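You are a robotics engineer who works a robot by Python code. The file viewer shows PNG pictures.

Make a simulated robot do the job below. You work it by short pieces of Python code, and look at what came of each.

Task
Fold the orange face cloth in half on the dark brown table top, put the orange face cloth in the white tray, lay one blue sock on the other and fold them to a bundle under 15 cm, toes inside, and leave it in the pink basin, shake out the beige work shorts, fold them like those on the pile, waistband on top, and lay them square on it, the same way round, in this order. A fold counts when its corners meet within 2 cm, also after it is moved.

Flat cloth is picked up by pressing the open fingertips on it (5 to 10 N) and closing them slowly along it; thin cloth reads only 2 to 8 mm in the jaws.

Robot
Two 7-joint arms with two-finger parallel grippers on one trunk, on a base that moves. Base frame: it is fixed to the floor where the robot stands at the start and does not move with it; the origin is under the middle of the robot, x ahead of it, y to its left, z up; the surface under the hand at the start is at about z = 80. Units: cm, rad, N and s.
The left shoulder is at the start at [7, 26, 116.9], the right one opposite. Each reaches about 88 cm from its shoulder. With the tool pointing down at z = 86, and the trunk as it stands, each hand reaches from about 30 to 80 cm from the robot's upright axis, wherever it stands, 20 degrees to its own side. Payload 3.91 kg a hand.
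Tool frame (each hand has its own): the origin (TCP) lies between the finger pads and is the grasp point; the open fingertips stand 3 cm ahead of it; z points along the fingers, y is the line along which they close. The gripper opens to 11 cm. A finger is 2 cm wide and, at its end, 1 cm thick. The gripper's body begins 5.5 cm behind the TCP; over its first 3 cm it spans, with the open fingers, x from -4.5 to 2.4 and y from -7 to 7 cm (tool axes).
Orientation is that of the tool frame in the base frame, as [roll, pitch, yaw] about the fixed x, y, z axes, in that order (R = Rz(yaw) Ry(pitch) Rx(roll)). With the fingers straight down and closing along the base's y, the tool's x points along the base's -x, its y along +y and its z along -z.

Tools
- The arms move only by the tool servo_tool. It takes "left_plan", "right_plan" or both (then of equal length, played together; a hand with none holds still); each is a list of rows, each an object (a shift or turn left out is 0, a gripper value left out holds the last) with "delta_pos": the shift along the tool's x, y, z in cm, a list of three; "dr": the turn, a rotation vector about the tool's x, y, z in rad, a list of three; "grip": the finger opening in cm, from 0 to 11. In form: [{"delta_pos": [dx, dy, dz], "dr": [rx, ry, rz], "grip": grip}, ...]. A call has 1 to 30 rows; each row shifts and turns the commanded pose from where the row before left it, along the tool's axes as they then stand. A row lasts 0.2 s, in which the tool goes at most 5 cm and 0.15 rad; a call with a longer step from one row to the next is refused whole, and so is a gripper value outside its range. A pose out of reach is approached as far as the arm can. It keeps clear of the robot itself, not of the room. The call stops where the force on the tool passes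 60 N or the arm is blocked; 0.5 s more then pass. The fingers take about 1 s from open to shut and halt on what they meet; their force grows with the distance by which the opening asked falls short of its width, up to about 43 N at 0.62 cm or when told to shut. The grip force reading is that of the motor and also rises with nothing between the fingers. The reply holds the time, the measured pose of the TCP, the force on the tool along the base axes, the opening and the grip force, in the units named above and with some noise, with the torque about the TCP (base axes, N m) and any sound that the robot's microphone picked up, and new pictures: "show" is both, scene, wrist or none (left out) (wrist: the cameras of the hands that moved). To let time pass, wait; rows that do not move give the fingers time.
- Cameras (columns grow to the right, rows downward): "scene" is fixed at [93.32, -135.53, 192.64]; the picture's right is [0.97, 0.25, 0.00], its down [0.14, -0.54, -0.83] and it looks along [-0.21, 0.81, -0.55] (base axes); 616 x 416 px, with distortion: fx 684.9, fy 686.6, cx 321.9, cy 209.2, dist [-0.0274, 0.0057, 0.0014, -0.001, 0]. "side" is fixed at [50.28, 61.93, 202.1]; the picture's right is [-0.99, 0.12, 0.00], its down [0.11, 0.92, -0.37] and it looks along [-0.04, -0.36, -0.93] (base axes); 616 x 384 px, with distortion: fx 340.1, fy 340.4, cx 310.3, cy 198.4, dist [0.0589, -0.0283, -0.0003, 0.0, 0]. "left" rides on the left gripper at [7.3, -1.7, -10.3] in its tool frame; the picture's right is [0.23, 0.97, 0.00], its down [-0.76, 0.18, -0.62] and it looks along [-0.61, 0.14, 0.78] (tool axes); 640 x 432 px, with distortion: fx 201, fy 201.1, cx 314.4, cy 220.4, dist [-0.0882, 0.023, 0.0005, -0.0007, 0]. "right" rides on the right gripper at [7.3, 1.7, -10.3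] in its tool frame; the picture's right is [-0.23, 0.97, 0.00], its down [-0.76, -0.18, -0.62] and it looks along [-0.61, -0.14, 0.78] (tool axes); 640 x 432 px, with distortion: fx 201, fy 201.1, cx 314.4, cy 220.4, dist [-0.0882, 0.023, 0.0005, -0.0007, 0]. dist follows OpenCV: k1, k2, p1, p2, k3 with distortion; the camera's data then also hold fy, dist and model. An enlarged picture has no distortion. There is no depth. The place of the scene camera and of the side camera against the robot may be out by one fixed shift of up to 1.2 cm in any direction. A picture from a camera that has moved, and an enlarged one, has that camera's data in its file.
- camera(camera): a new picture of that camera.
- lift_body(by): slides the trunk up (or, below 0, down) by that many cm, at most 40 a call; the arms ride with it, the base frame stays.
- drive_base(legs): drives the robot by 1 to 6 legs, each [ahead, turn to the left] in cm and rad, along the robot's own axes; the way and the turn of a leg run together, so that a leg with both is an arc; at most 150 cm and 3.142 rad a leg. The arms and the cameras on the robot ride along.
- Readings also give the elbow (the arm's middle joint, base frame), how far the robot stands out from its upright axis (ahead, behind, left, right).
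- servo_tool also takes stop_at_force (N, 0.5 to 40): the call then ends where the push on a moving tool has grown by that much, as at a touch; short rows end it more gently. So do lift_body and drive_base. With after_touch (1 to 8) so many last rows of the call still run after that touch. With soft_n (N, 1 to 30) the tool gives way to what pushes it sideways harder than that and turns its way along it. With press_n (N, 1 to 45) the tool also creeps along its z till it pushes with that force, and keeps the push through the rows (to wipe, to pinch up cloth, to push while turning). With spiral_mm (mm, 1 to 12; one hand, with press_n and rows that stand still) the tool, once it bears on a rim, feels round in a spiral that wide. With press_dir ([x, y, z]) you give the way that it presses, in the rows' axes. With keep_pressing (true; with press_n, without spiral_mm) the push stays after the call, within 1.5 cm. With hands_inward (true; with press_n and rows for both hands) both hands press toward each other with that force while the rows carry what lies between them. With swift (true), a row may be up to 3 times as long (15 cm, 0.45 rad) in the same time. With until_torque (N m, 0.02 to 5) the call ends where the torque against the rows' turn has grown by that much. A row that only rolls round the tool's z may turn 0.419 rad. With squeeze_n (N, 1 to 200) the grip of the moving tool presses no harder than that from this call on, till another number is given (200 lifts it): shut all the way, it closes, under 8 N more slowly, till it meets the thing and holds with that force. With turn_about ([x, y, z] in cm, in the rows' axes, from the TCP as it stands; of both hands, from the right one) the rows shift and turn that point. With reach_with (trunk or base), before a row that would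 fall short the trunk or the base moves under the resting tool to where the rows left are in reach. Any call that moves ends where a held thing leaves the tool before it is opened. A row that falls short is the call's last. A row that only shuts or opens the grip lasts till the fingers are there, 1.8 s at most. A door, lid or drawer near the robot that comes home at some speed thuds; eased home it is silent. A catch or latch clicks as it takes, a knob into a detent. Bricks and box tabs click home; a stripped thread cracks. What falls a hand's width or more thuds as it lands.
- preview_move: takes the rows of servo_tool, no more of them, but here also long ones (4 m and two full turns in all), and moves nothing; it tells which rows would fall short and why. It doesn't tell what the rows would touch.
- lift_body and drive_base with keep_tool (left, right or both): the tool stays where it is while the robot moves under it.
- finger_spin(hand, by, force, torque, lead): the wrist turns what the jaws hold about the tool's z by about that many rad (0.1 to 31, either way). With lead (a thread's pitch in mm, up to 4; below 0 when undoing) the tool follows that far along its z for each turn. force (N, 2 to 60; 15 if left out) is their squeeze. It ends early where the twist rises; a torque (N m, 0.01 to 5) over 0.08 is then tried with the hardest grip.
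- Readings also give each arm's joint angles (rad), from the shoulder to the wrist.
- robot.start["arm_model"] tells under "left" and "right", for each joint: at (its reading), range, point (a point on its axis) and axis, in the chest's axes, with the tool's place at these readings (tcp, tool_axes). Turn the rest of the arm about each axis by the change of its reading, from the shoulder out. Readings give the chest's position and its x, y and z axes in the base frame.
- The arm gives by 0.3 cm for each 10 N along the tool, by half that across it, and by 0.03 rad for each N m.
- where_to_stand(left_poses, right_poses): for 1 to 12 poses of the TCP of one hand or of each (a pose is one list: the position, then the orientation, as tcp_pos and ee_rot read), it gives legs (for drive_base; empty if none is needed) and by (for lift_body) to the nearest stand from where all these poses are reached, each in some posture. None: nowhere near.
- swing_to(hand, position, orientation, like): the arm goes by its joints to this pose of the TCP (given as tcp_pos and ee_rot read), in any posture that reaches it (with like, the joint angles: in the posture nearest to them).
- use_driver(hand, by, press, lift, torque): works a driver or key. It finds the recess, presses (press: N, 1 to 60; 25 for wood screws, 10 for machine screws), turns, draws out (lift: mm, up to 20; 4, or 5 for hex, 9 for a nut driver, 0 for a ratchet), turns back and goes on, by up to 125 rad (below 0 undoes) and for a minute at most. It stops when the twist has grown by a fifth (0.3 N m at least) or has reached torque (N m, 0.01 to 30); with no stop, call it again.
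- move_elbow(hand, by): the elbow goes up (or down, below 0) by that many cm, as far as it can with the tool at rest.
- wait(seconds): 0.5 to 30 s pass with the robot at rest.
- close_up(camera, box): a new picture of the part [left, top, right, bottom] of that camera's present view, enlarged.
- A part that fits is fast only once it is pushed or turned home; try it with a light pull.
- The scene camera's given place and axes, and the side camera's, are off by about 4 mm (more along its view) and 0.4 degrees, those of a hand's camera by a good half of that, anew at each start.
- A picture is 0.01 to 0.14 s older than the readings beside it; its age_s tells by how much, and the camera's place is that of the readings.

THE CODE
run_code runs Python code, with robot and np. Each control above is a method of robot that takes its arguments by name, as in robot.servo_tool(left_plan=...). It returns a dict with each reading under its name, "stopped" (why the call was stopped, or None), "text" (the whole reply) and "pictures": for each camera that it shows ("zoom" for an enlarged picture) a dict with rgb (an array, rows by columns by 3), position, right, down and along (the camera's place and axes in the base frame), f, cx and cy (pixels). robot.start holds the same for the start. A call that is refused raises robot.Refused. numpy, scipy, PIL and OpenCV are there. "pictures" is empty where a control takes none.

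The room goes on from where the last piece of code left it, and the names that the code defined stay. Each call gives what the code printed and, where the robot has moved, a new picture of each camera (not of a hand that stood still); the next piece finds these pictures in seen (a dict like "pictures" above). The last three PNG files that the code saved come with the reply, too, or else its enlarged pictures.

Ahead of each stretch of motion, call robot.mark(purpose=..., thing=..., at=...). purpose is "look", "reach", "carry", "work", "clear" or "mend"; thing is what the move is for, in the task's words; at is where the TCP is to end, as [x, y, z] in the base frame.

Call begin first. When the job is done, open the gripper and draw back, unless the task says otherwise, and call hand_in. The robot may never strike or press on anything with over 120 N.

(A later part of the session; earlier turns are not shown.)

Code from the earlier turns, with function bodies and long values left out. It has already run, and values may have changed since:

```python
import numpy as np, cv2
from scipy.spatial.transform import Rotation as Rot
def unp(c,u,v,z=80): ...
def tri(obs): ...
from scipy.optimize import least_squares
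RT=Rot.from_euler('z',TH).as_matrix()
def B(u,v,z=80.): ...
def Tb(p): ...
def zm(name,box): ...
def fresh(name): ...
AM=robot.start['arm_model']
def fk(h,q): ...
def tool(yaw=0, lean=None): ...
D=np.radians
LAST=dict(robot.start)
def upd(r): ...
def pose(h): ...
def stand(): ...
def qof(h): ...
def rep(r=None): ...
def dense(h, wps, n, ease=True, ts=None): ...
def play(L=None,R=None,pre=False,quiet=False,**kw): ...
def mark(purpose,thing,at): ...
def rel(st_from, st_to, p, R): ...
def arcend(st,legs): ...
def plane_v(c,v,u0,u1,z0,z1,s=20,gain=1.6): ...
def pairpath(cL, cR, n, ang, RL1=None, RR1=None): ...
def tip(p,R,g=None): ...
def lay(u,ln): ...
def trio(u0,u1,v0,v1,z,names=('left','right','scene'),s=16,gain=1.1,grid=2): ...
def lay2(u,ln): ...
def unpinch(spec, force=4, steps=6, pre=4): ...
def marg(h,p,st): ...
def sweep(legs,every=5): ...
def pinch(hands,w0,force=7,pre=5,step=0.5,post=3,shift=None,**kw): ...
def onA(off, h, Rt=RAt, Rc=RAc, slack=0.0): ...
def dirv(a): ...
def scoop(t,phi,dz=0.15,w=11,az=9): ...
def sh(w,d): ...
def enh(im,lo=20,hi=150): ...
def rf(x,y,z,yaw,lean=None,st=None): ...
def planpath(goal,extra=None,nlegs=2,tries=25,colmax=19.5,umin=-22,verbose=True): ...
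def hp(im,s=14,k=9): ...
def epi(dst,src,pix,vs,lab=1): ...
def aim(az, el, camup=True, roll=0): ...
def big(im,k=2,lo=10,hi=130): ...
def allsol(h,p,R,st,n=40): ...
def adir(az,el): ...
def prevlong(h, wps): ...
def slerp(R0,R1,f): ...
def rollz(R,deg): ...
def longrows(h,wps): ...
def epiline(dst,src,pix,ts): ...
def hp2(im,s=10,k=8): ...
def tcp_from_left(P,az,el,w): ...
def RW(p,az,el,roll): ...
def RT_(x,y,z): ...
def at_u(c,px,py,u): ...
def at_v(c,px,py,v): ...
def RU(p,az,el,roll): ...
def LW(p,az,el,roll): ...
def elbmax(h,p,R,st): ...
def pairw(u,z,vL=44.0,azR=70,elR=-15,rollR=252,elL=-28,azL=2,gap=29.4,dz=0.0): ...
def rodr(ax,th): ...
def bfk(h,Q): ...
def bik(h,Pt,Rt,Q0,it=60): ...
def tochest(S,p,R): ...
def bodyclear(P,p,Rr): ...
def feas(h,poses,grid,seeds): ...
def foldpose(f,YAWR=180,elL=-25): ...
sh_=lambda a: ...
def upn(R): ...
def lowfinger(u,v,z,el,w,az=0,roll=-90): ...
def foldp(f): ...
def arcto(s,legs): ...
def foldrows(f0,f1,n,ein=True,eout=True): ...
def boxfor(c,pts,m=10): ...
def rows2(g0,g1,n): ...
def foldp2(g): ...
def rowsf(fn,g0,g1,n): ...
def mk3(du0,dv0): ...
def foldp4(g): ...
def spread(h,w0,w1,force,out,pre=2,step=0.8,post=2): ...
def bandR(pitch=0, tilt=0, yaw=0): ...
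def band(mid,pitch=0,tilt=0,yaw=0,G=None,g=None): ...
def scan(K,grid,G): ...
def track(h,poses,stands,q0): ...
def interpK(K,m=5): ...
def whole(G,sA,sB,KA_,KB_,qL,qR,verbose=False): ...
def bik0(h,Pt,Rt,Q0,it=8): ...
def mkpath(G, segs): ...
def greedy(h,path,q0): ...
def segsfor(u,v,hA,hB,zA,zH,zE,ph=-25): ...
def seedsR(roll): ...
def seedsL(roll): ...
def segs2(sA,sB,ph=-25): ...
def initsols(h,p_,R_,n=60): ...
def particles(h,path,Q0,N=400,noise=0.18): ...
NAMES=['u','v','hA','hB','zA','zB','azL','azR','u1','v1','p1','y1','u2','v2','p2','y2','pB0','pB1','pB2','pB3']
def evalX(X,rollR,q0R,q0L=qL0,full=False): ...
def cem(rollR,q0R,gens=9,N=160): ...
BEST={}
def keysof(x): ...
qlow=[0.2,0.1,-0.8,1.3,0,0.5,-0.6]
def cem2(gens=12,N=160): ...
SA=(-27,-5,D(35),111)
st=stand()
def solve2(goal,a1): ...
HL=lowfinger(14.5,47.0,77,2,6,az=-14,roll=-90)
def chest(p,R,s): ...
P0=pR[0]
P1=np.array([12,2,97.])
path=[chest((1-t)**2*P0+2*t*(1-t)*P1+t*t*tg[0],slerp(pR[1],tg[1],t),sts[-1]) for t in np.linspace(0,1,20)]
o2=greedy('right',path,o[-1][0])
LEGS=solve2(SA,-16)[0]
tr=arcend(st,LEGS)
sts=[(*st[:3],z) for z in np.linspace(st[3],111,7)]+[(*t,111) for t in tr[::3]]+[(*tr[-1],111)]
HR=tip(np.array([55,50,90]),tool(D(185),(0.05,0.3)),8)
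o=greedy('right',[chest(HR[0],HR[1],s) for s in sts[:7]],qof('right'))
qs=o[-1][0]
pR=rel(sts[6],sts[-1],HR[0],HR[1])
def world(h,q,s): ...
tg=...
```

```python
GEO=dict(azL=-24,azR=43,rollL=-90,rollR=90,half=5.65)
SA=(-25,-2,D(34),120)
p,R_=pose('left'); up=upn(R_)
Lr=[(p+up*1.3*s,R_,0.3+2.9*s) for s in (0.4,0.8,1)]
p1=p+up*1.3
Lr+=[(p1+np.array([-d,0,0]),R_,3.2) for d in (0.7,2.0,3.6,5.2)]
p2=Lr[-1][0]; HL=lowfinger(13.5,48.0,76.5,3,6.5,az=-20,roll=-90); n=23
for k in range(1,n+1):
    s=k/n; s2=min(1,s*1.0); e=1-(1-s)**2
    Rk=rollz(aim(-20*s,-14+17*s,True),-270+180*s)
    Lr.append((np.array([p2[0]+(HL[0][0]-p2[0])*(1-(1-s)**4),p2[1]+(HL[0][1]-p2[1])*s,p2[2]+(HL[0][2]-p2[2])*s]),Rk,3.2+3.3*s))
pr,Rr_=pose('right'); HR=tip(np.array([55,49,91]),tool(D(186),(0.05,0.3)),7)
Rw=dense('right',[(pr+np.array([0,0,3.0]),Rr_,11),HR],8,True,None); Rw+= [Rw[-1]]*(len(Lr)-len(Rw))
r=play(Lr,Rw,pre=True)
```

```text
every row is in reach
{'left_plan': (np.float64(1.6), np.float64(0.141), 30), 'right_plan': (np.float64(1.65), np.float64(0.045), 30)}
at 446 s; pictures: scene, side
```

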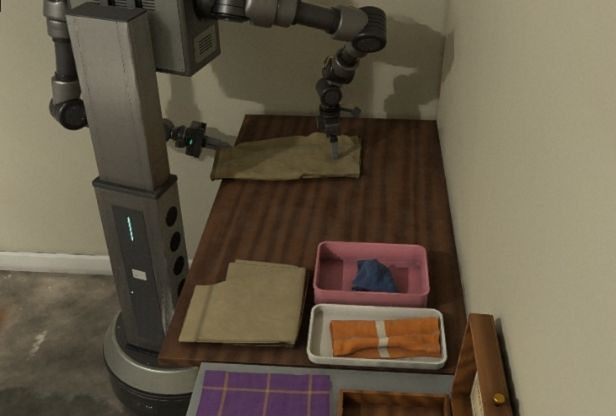

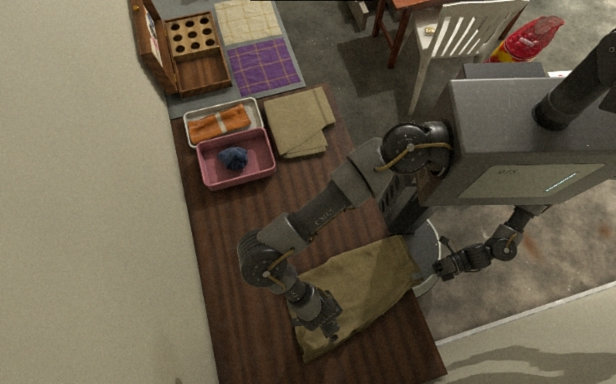

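```python
mark('clear','beige work shorts',Lr[6][0])
play(Lr[:7])
cl=fresh('left'); big(cl['rgb'],2,10,200).save('a.png')
cd=zm('side',[360,215,460,315]); big(cd['rgb'],2,10,200).save('b.png')
cs=zm('scene',[190,125,270,190]); big(cs['rgb'],2,10,200).save('c.png')
```

```text
left joints allow a turn about the tool's z of: [4.887, -1.92]
L [13.84 45.04 84.92] z [ 0.97  0.   -0.24] yaw 89 open 3.19 gf 0.0 F [-0.02 -1.22  0.7 ] q [-0.31  0.21 -0.5   1.6  -0.74  0.03  1.35] el [-27.03  30.59 102.4 ]
R [55.52 49.69 84.36] z [ 0.05  0.15 -0.99] yaw -168 open 11.0 gf 0.4 F [-0.02 -1.22  1.4 ] q [ 1.13  1.   -2.09  1.75 -0.58 -0.47  0.11] el [ 66.28  33.99 127.7 ]
stand 4.2 23.4 73.9 z 138.7 t 448.0
at 449 s; pictures: scene, left, side, a.png, b.png, c.png
```

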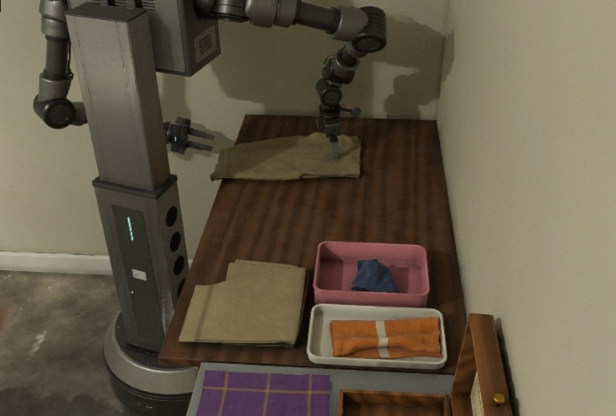

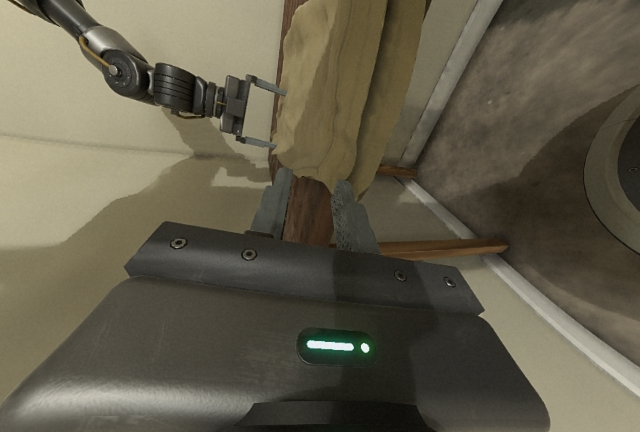

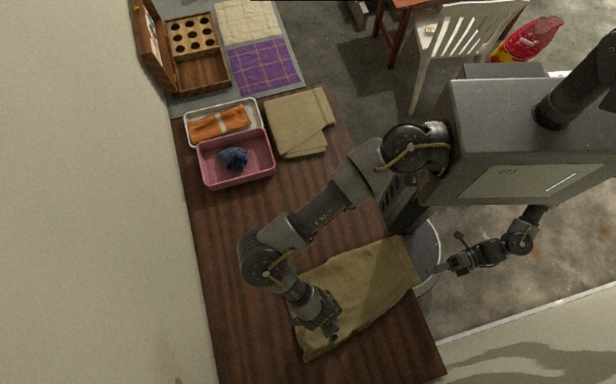

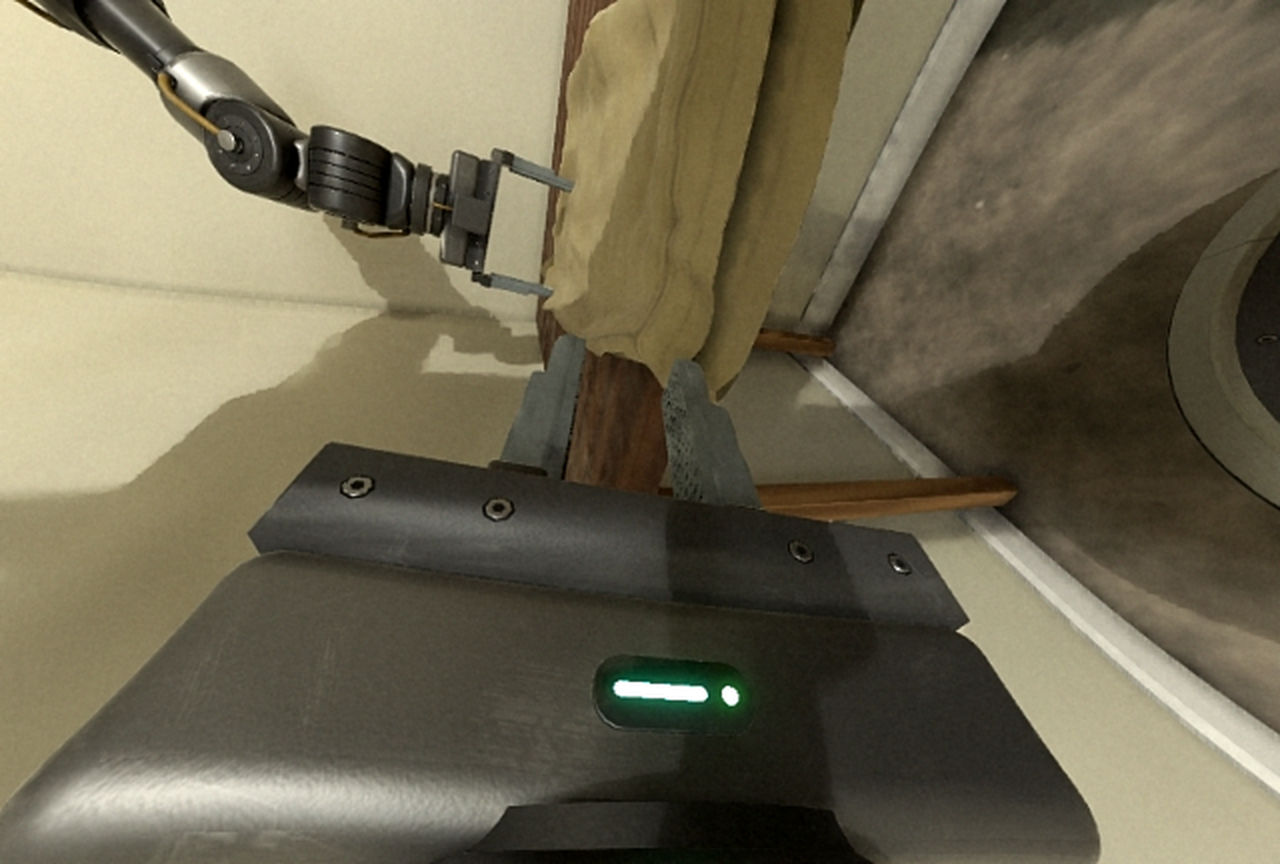

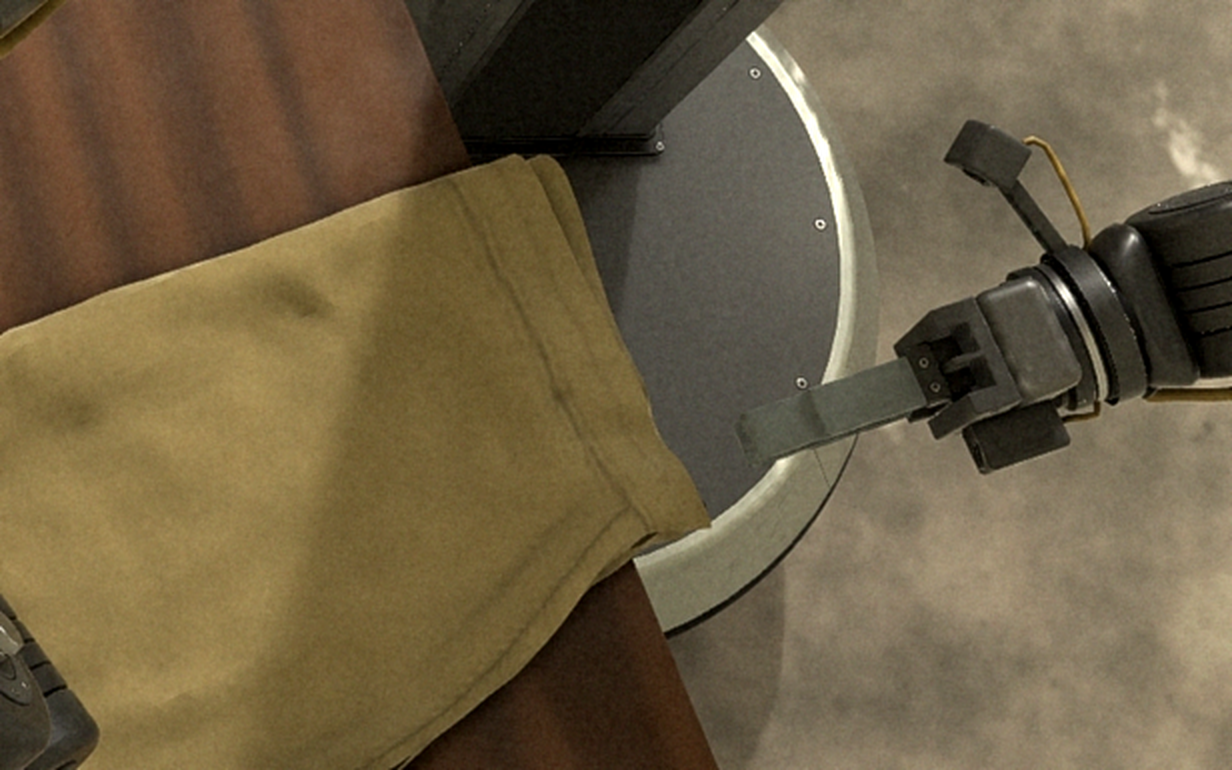

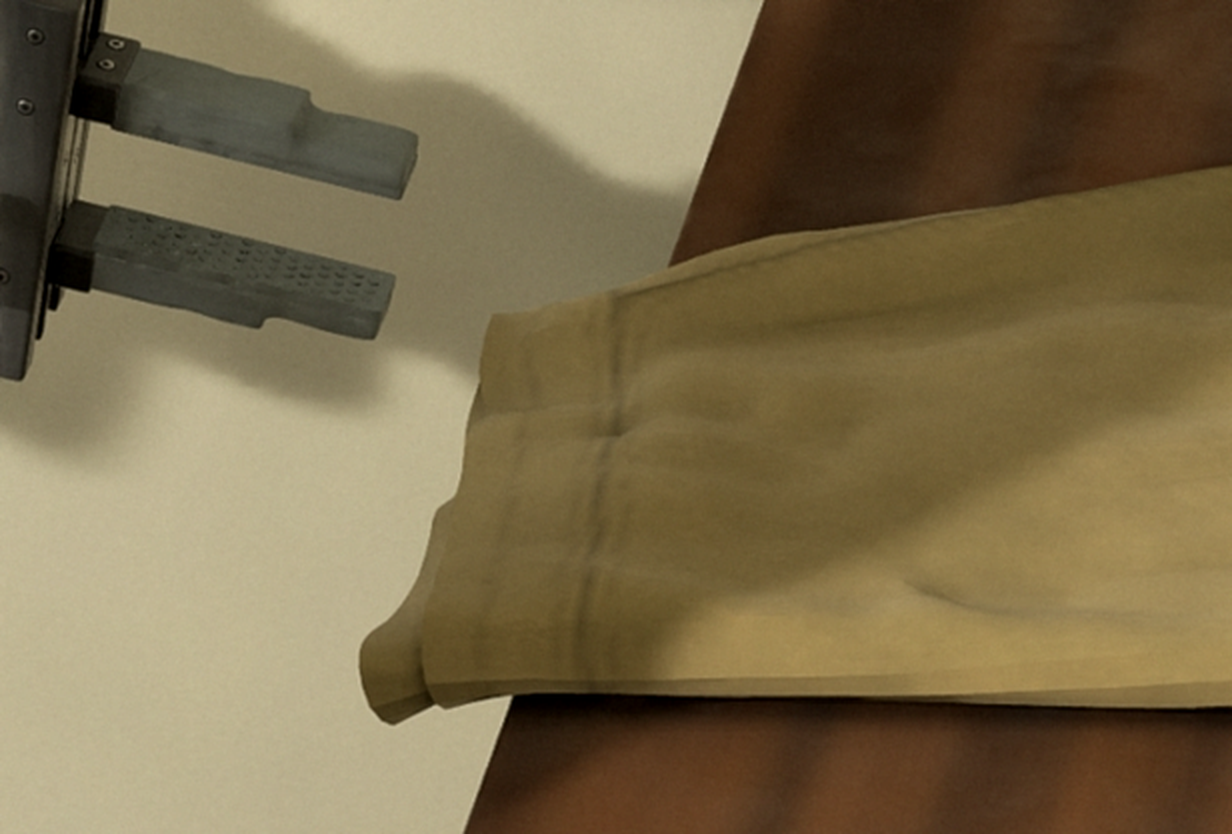

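```python
L2=Lr[7:]
Rw=dense('right',[(pr+np.array([0,0,3.0]),Rr_,11),HR],9,True,None); Rw+=[Rw[-1]]*(len(L2)-len(Rw))
r=play(L2,Rw,pre=True)
if 'every row' in r['text']:
    mark('reach','beige work shorts',L2[-1][0])
    play(L2,Rw)
    cl=fresh('left'); big(cl['rgb'],2,10,200).save('a.png')
    cd=zm('side',[270,215,460,380]); big(cd['rgb'],2,10,200).save('b.png')
```

```text
every row is in reach
{'left_plan': (np.float64(0.63), np.float64(0.141), 23), 'right_plan': (np.float64(1.42), np.float64(0.038), 23)}
left joints allow a turn about the tool's z of: [2.967, -5.411] | right joints allow a turn about the tool's z of: [2.793, -3.142]
L [10.48 49.13 79.57] z [ 0.94 -0.34  0.05] yaw 64 open 6.47 gf 0.1 F [-0.66 -1.91  1.  ] q [ 0.32  0.34 -1.48  0.95 -0.26  1.02 -1.42] el [-24.43  51.57 104.  ]
R [54.92 48.2  93.84] z [ 0.05  0.29 -0.96] yaw -173 open 6.99 gf 0.1 F [ 0.06 -0.21 -0.2 ] q [ 1.24  1.24 -2.01  2.09 -0.63 -0.6   0.19] el [ 68.88  26.68 132.6 ]
stand 4.2 23.4 73.9 z 138.7 t 453.9
at 454 s; pictures: scene, right, left, side, a.png, b.png
```

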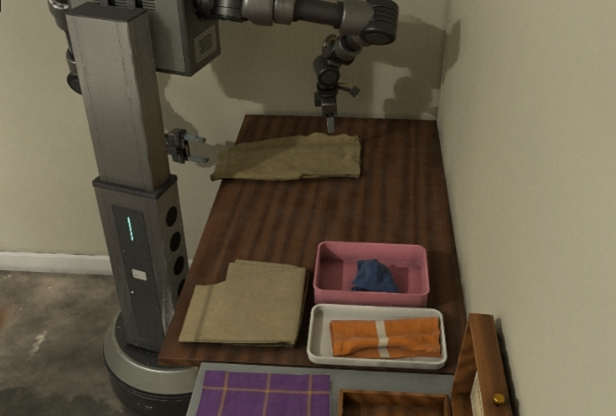

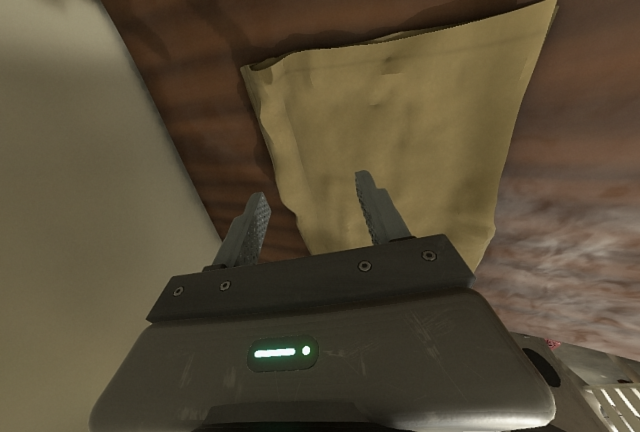

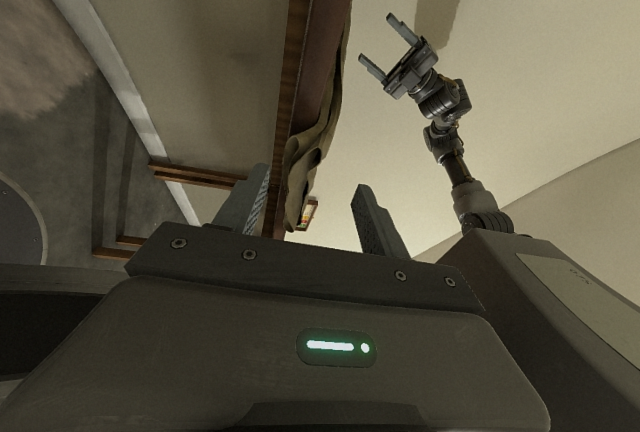

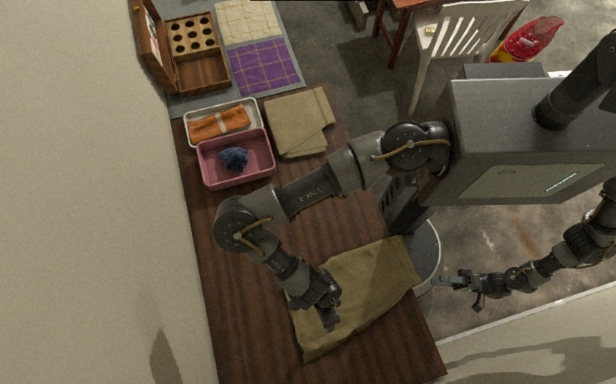

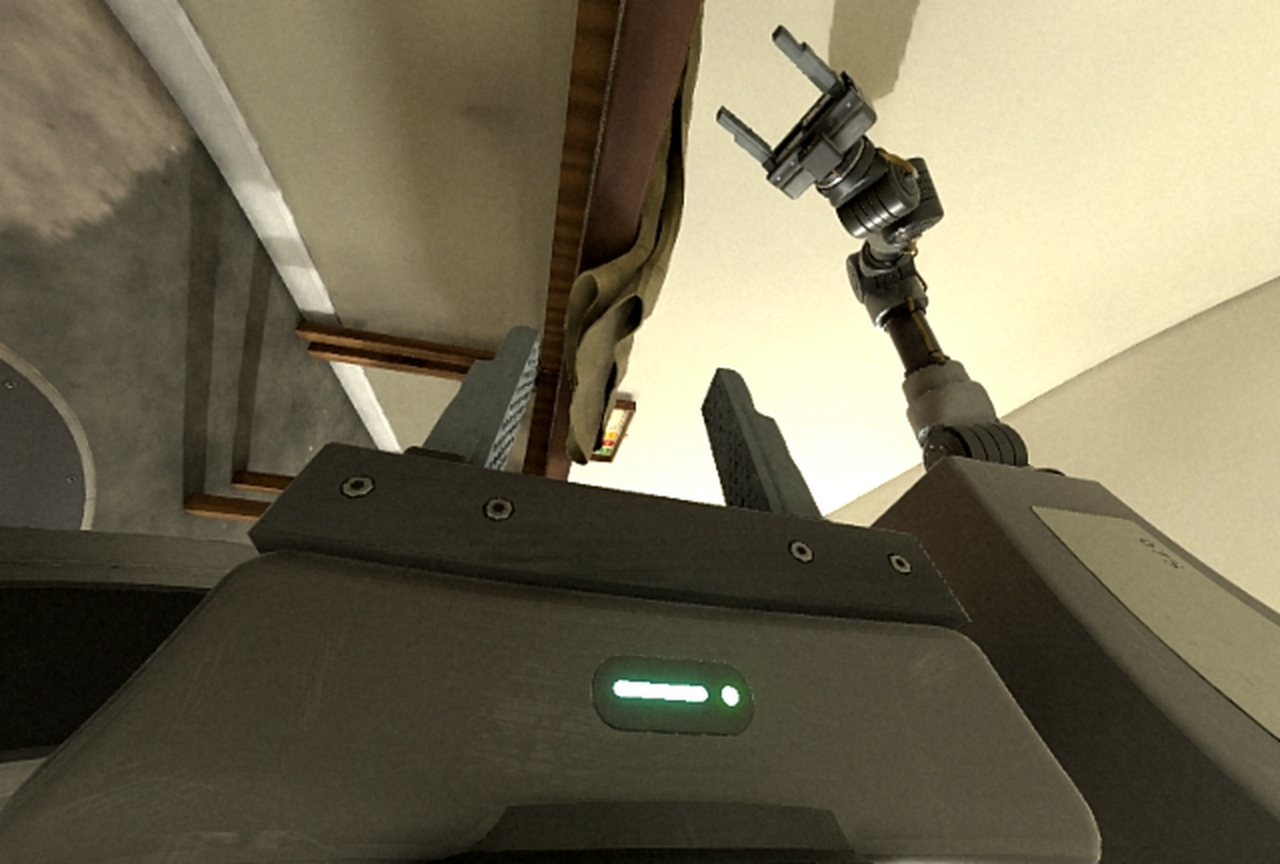

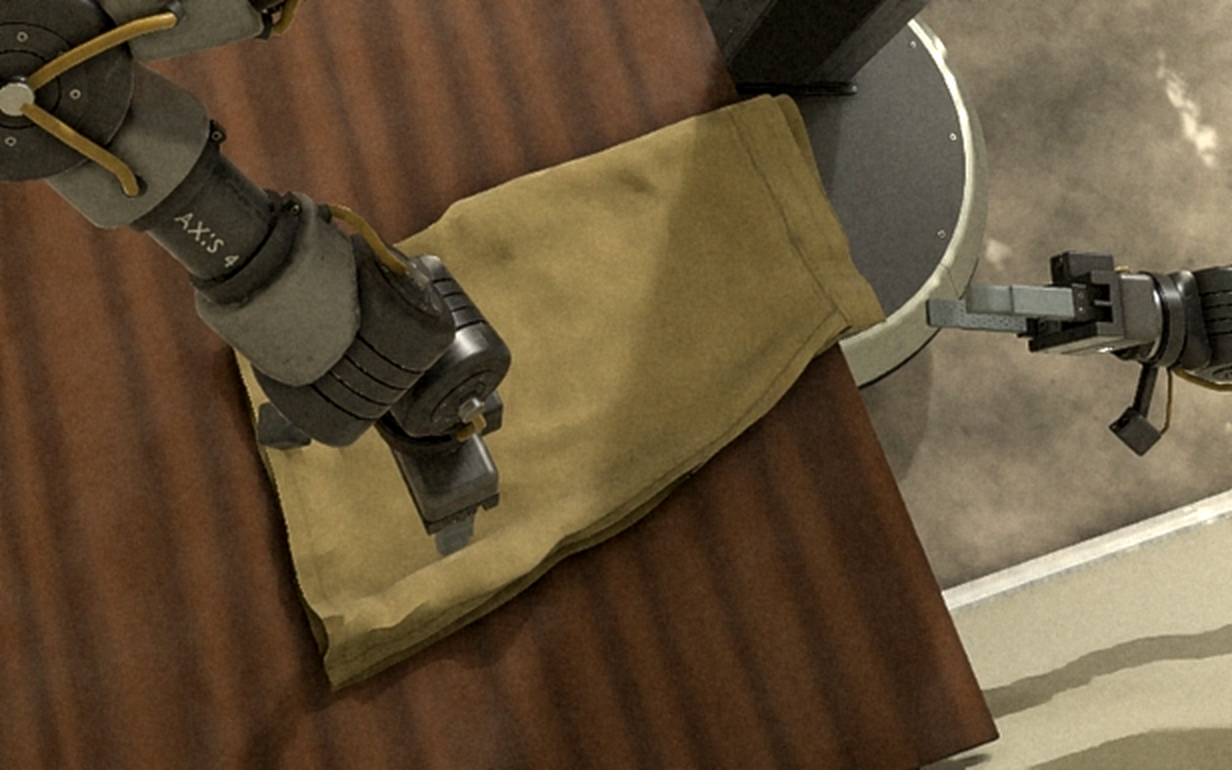

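```python
st=stand(); LEGS=solve2(SA,-16)[0]; print(LEGS); tr=arcend(st,LEGS)
pl,Rl_=pose('left')
print([elbmax('left',pl,Rl_,(*t,120)) for t in tr[::4]])
sts=[(*st[:3],z) for z in np.linspace(st[3],120,5)]+[(*t,120) for t in tr[::3]]+[(*tr[-1],120)]
o=greedy('left',[chest(pl,Rl_,s) for s in sts],qof('left')); print(sh_([m for _,m in o]))
mark('reach','beige work shorts',pl)
r=upd(robot.lift_body(by=float(120-st[3]),keep_tool='both')); rep(r)
if not r['stopped']:
    LEGS=solve2(SA,-16)[0]
    st=stand(); pr,Rr_=pose('right')
    print([rel(st,(*t,st[3]),pr,Rr_)[0].round(0) for t in tr[::5]], [rel(st,(*t,st[3]),Tb(LAST['right_elbow']),Rr_)[0].round(0) for t in tr[::5]])
```

```text
[[-16, -0.728587514594304], [-23.570846023002208, 0.03300436098377514]]
[(np.float64(71.3), np.float64(46.8)), (np.float64(71.5), np.float64(46.4)), (np.float64(71.7), np.float64(46.2)), (np.float64(71.6), np.float64(46.0)), (np.float64(71.5), np.float64(46.0)), (np.float64(71.2), np.float64(46.0)), (np.float64(68.8), np.float64(47.8)), (np.float64(66.2), np.float64(50.1)), (np.float64(63.3), np.float64(52.7)), (np.float64(60.1), np.float64(55.6)), (np.float64(56.5), np.float64(58.8))]
####################
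L [10.53 49.14 79.65] z [ 0.94 -0.34  0.05] yaw 68 open 6.47 gf 0.0 F [-0.53 -1.73  1.1 ] q [ 0.3   0.67 -1.29  1.85 -0.29  0.47 -1.2 ] el [-35.83  53.2   90.3 ]
R [54.94 48.17 93.92] z [ 0.05  0.29 -0.95] yaw -173 open 6.99 gf 0.1 F [ 0.37 -0.17 -0.3 ] q [ 1.8   1.36 -1.86  2.44 -1.31 -0.27  0.66] el [ 69.47  23.32 121.7 ]
stand 4.2 23.4 73.9 z 120.1 t 457.0
[array([55., 48., 94.]), array([57., 35., 94.]), array([57., 21., 94.]), array([54.,  8., 94.]), array([49., -4., 94.]), array([44., -7., 94.]), array([ 39., -10.,  94.]), array([ 35., -13.,  94.]), array([ 30., -15.,  94.])] [array([ 69.,  23., 122.]), array([ 67.,   8., 122.]), array([ 62.,  -7., 122.]), array([ 54., -21., 122.]), array([ 43., -33., 122.]), array([ 39., -35., 122.]), array([ 34., -38., 122.]), array([ 30., -41., 122.]), array([ 25., -44., 122.])]
at 457 s; pictures: scene, side
```

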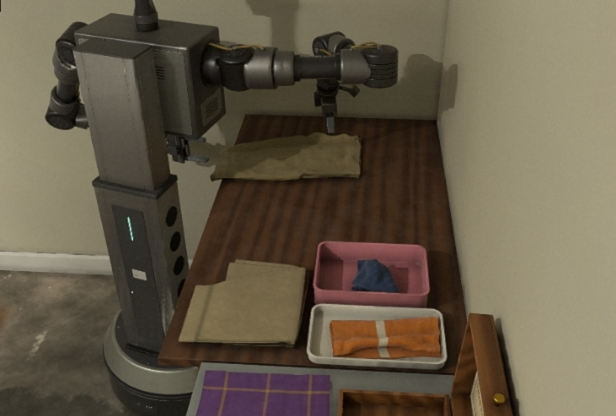

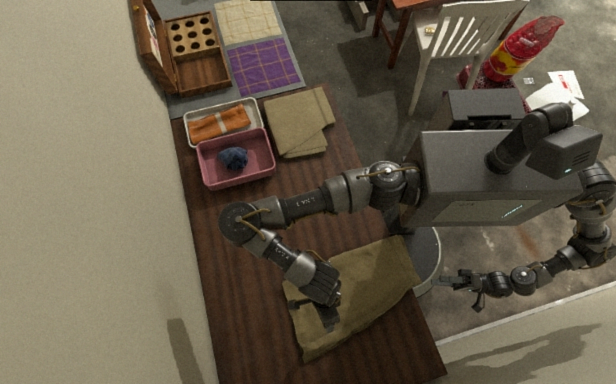

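```python
pl,Rl_=pose('left')
for a1 in (-16,-24,-32):
    LG=solve2(SA,a1)[0]; tr=arcend(st,LG); sts=[(*t,120) for t in tr[::2]]+[(*tr[-1],120)]
    o=greedy('left',[chest(pl,Rl_,s) for s in sts],qof('left'))
    Q=np.array([qof('left')]); E=[]
    for s in sts:
        c_=chest(pl,Rl_,s); Q,m=bik0('left',c_[0][None],c_[1][None],Q); E.append(world('left',Q[0],s)[2][3][1])
    print(np.round(LG,2).tolist(),'greedy elbow v %.1f'%max(world('left',q,s)[2][3][1] for (q,_),s in zip(o,sts)),'min-norm %.1f'%max(E),'worst',max(elbmax('left',pl,Rl_,s)[0] for s in sts))
```

```text
[[-16.0, -0.73], [-23.57, 0.03]] greedy elbow v 61.3 min-norm 61.2 worst 71.7
[[-24.0, -0.86], [-15.98, 0.17]] greedy elbow v 59.6 min-norm 59.5 worst 71.3
[[-32.0, -1.0], [-8.39, 0.3]] greedy elbow v 57.5 min-norm 57.5 worst 71.3
at 457 s; pictures: none, as the robot has not moved
```

```python
LEGS=solve2(SA,-22)[0]; print(LEGS)
mark('reach','beige work shorts',pl)
r=upd(robot.drive_base(legs=LEGS,keep_tool='left')); rep(r)
st=stand(); qs=np.array(qof('right'))
for zt in (74.5,80):
    tg=lowfinger(13,23.5,zt,4,7,az=43,roll=90); c_=chest(tg[0],tg[1],st); S=initsols('right',*c_); print(zt,[s.round(2) for s in S])
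    q1=[s for s in S if s[5]>-1.3][0]
    for t in np.linspace(0,1,9):
        p,R_,P=world('right',qs*(1-t)+q1*t,st); print('   tip',p+3*R_[:,2],'cam',p+R_@[9,0,-10.3],'wrist',P[4],'el',P[3])
```

```text
[[-22, -0.8309212757173305], [-17.87916375961654, 0.1353381221068016]]
L [10.75 49.23 79.57] z [ 0.94 -0.34  0.05] yaw 66 open 6.47 gf 0.0 F [-1.07 -0.82  1.1 ] q [ 0.39  0.71 -0.92  1.34  0.01  0.63 -0.82] el [-34.36  50.69  92.8 ]
R [ 30.12 -15.09  93.78] z [ 0.22  0.19 -0.96] yaw 146 open 6.99 gf 0.0 F [ 0.2  -0.04 -0.1 ] q [ 1.77  1.36 -1.84  2.44 -1.32 -0.27  0.66] el [ 25.13 -43.47 121.4 ]
stand -24.1 -1.4 33.5 z 120.0 t 468.4
74.5 [array([-0.12,  0.03, -1.04,  1.59,  0.87,  0.19, -1.57])]
   tip [ 30.78 -14.78  90.87] cam [ 35.16 -22.5  104.25] wrist [ 26.2  -20.38 119.53] el [ 25.11 -43.69 121.35]
   tip [27.13 -4.15 87.93] cam [ 35.44 -11.8   99.34] wrist [ 28.15 -15.34 115.35] el [ 28.82 -38.48 118.9 ]
   tip [21.45  6.42 86.03] cam [32.8  -1.03 94.6 ] wrist [ 28.39 -10.35 109.52] el [ 30.87 -33.22 113.85]
   tip [15.24 15.98 85.98] cam [28.39  8.39 91.21] wrist [ 26.56  -5.87 102.66] el [ 30.54 -28.54 106.96]
   tip [10.52 23.77 87.57] cam [24.02 15.25 89.3 ] wrist [22.58 -2.23 95.53] el [ 27.44 -24.83  99.28]
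   tip [ 8.8  29.11 89.29] cam [20.92 18.68 87.76] wrist [16.63  0.41 88.88] el [ 21.56 -22.27  91.97]
   tip [10.08 31.27 88.96] cam [18.68 18.25 85.14] wrist [ 9.09  2.08 83.36] el [ 13.29 -20.79  86.16]
   tip [12.44 29.48 85.07] cam [15.42 14.21 81.11] wrist [ 0.43  2.9  79.43] el [  3.36 -20.09  82.73]
   tip [12.82 23.33 77.99] cam [ 9.26  7.7  77.06] wrist [-8.86  3.11 77.36] el [ -7.26 -19.75  82.17]
80 [array([-0.12,  0.05, -1.07,  1.79,  0.89,  0.06, -1.72])]
   tip [ 30.78 -14.78  90.87] cam [ 35.16 -22.5  104.25] wrist [ 26.2  -20.38 119.53] el [ 25.11 -43.69 121.35]
   tip [26.44 -4.2  87.98] cam [ 34.83 -11.6   99.5 ] wrist [ 27.55 -15.44 115.35] el [ 28.77 -38.55 118.89]
   tip [19.9   6.11 86.35] cam [31.36 -0.85 95.19] wrist [ 27.22 -10.62 109.71] el [ 30.8  -33.38 113.87]
   tip [12.82 15.28 86.91] cam [26.14  8.31 92.57] wrist [ 24.93  -6.35 103.25] el [ 30.5  -28.78 107.03]
   tip [ 7.45 22.73 89.49] cam [21.23 14.79 91.72] wrist [20.66 -2.9  96.74] el [ 27.45 -25.14  99.39]
   tip [ 5.54 27.93 92.47] cam [18.05 17.92 91.36] wrist [14.66 -0.34 90.89] el [ 21.65 -22.65  92.1 ]
   tip [ 7.26 30.25 93.45] cam [16.26 17.46 89.81] wrist [ 7.37  1.38 86.28] el [ 13.47 -21.23  86.28]
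   tip [10.79 28.93 90.48] cam [13.99 13.71 86.49] wrist [-0.64  2.43 83.24] el [  3.63 -20.59  82.79]
   tip [12.82 23.33 83.49] cam [ 9.26  7.7  82.56] wrist [-8.85  3.03 81.87] el [ -6.95 -20.31  82.15]
at 468 s; pictures: scene, right, side
```

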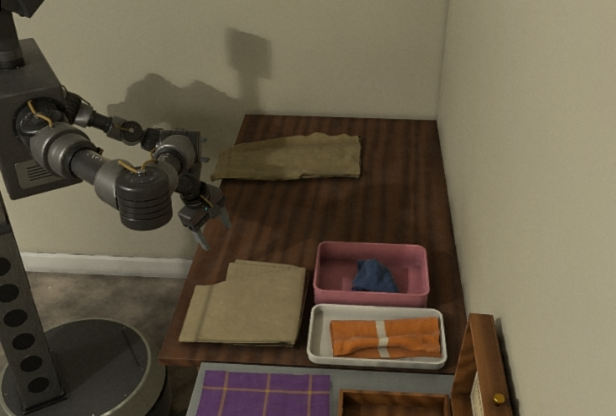

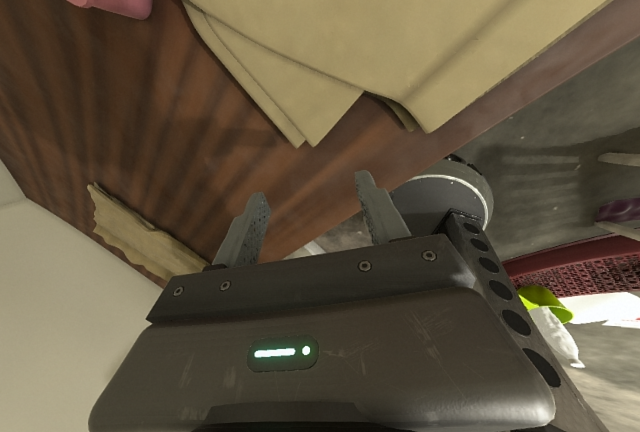

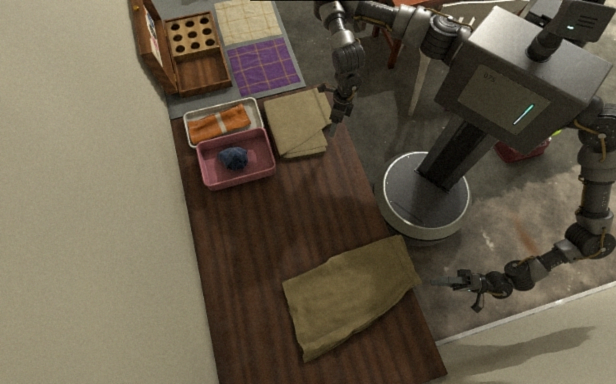

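```python
PILE_R2=fresh('right')
cl=zm('left',[255,105,365,245]); big(cl['rgb'],2,0,160).save('a.png')
cd=zm('side',[385,228,435,298]); big(cd['rgb'],2,10,160).save('b.png')
cs=zm('scene',[200,135,260,190]); big(cs['rgb'],2,10,200).save('c.png')
print('pile by hand camera: waist corner',unp(PILE_R2,428,133,82.2),'hem up',unp(PILE_R2,313,147,82.1),'hem low',unp(PILE_R2,297,147,81.8))
```

```text
pile by hand camera: waist corner [ 26.38 -22.18  82.2 ] hem up [ 32.93 -12.62  82.1 ] hem low [ 34.25 -11.03  81.8 ]
at 468 s; pictures: a.png, b.png, c.png
```

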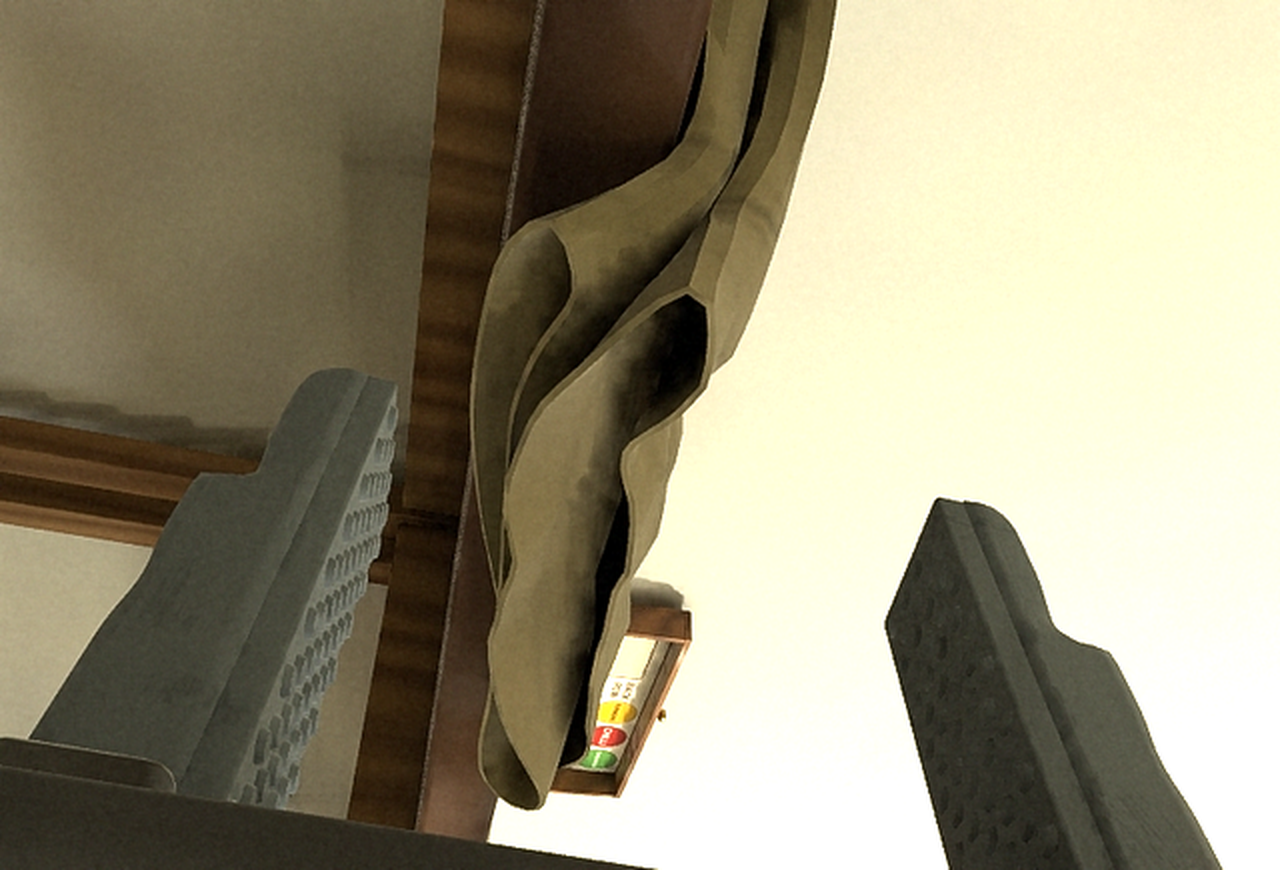

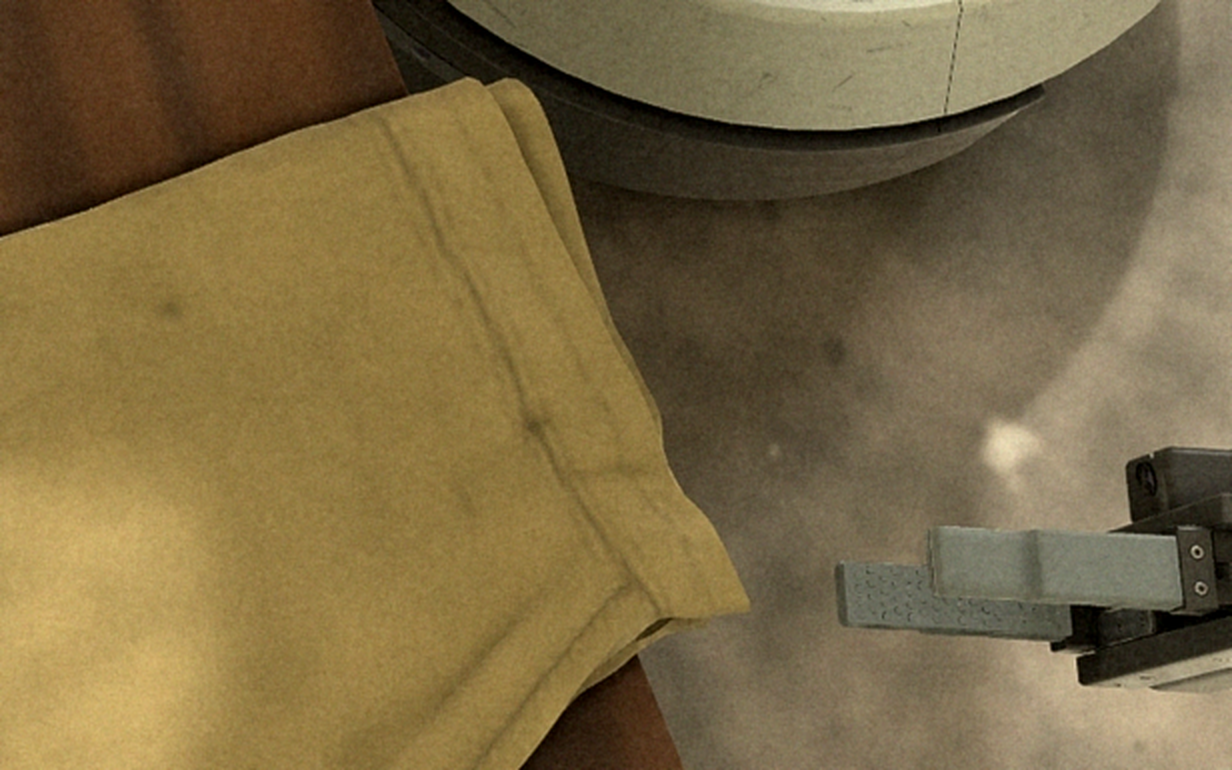

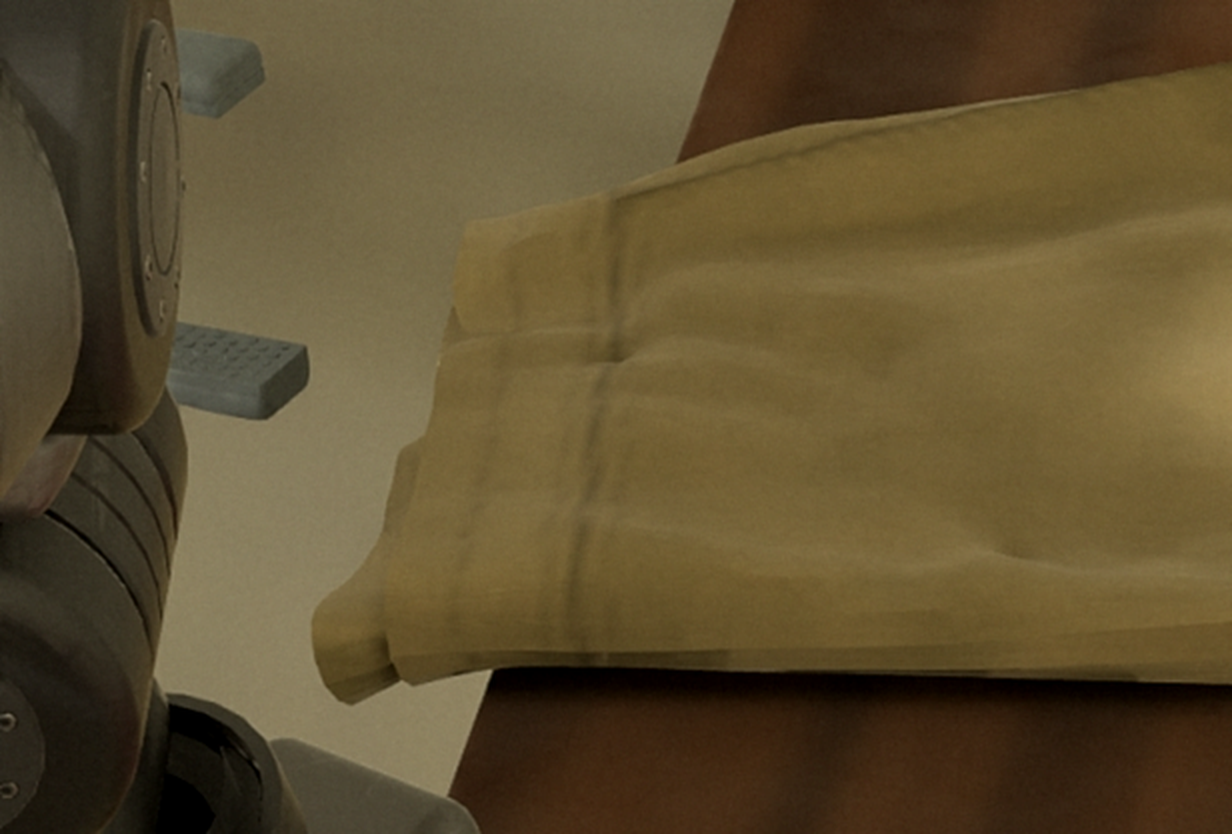

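```python
print('upper corner',tri([(cl,692/2,290/2),(cd,750/2,608/2)]))
print('crease inner',tri([(cl,540/2,806/2),(cd,520/2,82/2),(cs,320/2,660/2)]))
print('crease outer',tri([(cd,472/2,80/2),(cs,390/2,660/2)]))
print('lower corner',at_v(cl,540,225,47.7),at_v(cl,540,225,47.0))
for px in [(490,280),(472,400),(485,530),(495,620),(480,760)]: print(px,at_u(cl,*px,19.5),at_u(cl,*px,20.3),at_u(cl,*px,21))
print('table lower edge',at_u(cl,500,260,22.45),at_u(cl,440,660,22.45))
```

```text
upper corner (array([18.59, 47.7 , 80.08]), [np.float64(0.06331871393998284), np.float64(0.06331871393998938)])
crease inner (array([19.05, 29.6 , 80.33]), [np.float64(0.09129590511347373), np.float64(0.1302843316298475), np.float64(0.17423977366277868)])
crease outer (array([20.62, 29.15, 80.56]), [np.float64(0.11698134174236802), np.float64(0.11698134174237203)])
lower corner [19.39 47.7  77.71] [20.32 47.   77.73]
(490, 280) [19.5  46.42 77.09] [20.3  45.76 77.08] [21.   45.19 77.07]
(472, 400) [19.5  43.8  77.07] [20.3  43.   77.06] [21.   42.31 77.05]
(485, 530) [19.5  40.36 77.68] [20.3  39.39 77.69] [21.   38.55 77.71]
(495, 620) [19.5  37.36 78.23] [20.3  36.24 78.27] [21.   35.27 78.31]
(480, 760) [19.5  30.94 78.57] [20.3  29.49 78.64] [21.   28.23 78.69]
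table lower edge [22.45 44.48 77.18] [22.45 30.94 77.14]
at 468 s; pictures: none, as the robot has not moved
```

```python
def lowf(h,u,v,z,pitch,w):
    R_=bandR(pitch)@rollz(aim(GEO['azL'] if h=='left' else GEO['azR'],0,True),GEO['rollL'] if h=='left' else GEO['rollR'])
    return (np.array([u,v,z])+w/2*upn(R_)-3*R_[:,2],R_,w)
tg=lowf('right',13.5,24.2,76.0,6,7); st=stand(); c_=chest(tg[0],tg[1],st); q1=[s for s in initsols('right',*c_) if s[5]>-1.3][0]; print(q1)
qs=np.array(qof('right'))
def tabled(P): return np.linalg.norm(np.maximum(0,np.maximum(np.array([22.4,-45.3,77])-P,P-np.array([91,75,80]))))
o=[]
for t in np.linspace(0,1,21):
    p,R_,P=world('right',qs*(1-t)+q1*t,st)
    o.append([tabled(P[3]),tabled(P[4]),min(tabled(p+R_@[0,s*4.5,3]) for s in (1,-1)),tabled(p+R_@[8,0,-10.3]),min(tabled(p+R_@[0,s*7,-6]) for s in (1,-1))])
print('least distance to the table: elbow, wrist, fingers, camera, body',np.min(o,0))
mark('reach','beige work shorts',tg[0])
r=upd(robot.swing_to(hand='right',position=[float(x) for x in B(*tg[0])],orientation=[float(x) for x in Rot.from_matrix(RT@tg[1]).as_euler('xyz')],like=[float(x) for x in q1])); rep(r)
cr=fresh('right'); big(cr['rgb'],2,10,200).save('a.png')
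```

```text
[-0.09  0.04 -1.08  1.61  0.91  0.14 -1.66]
least distance to the table: elbow, wrist, fingers, camera, body [ 9.95 10.95  3.88  7.89  7.2 ]
L [10.76 49.25 79.56] z [ 0.94 -0.34  0.05] yaw 66 open 6.47 gf 0.1 F [-0.89 -0.95  1.1 ] q [ 0.39  0.71 -0.92  1.34  0.01  0.63 -0.82] el [-34.36  50.69  92.8 ]
R [10.93 22.2  79.24] z [0.73 0.68 0.08] yaw -90 open 6.99 gf 0.0 F [0.78 0.36 1.1 ] q [-0.1   0.04 -1.06  1.62  0.89  0.15 -1.66] el [ -6.43 -19.14  82.1 ]
stand -24.1 -1.4 33.5 z 120.0 t 472.6
at 473 s; pictures: scene, right, side, a.png
```

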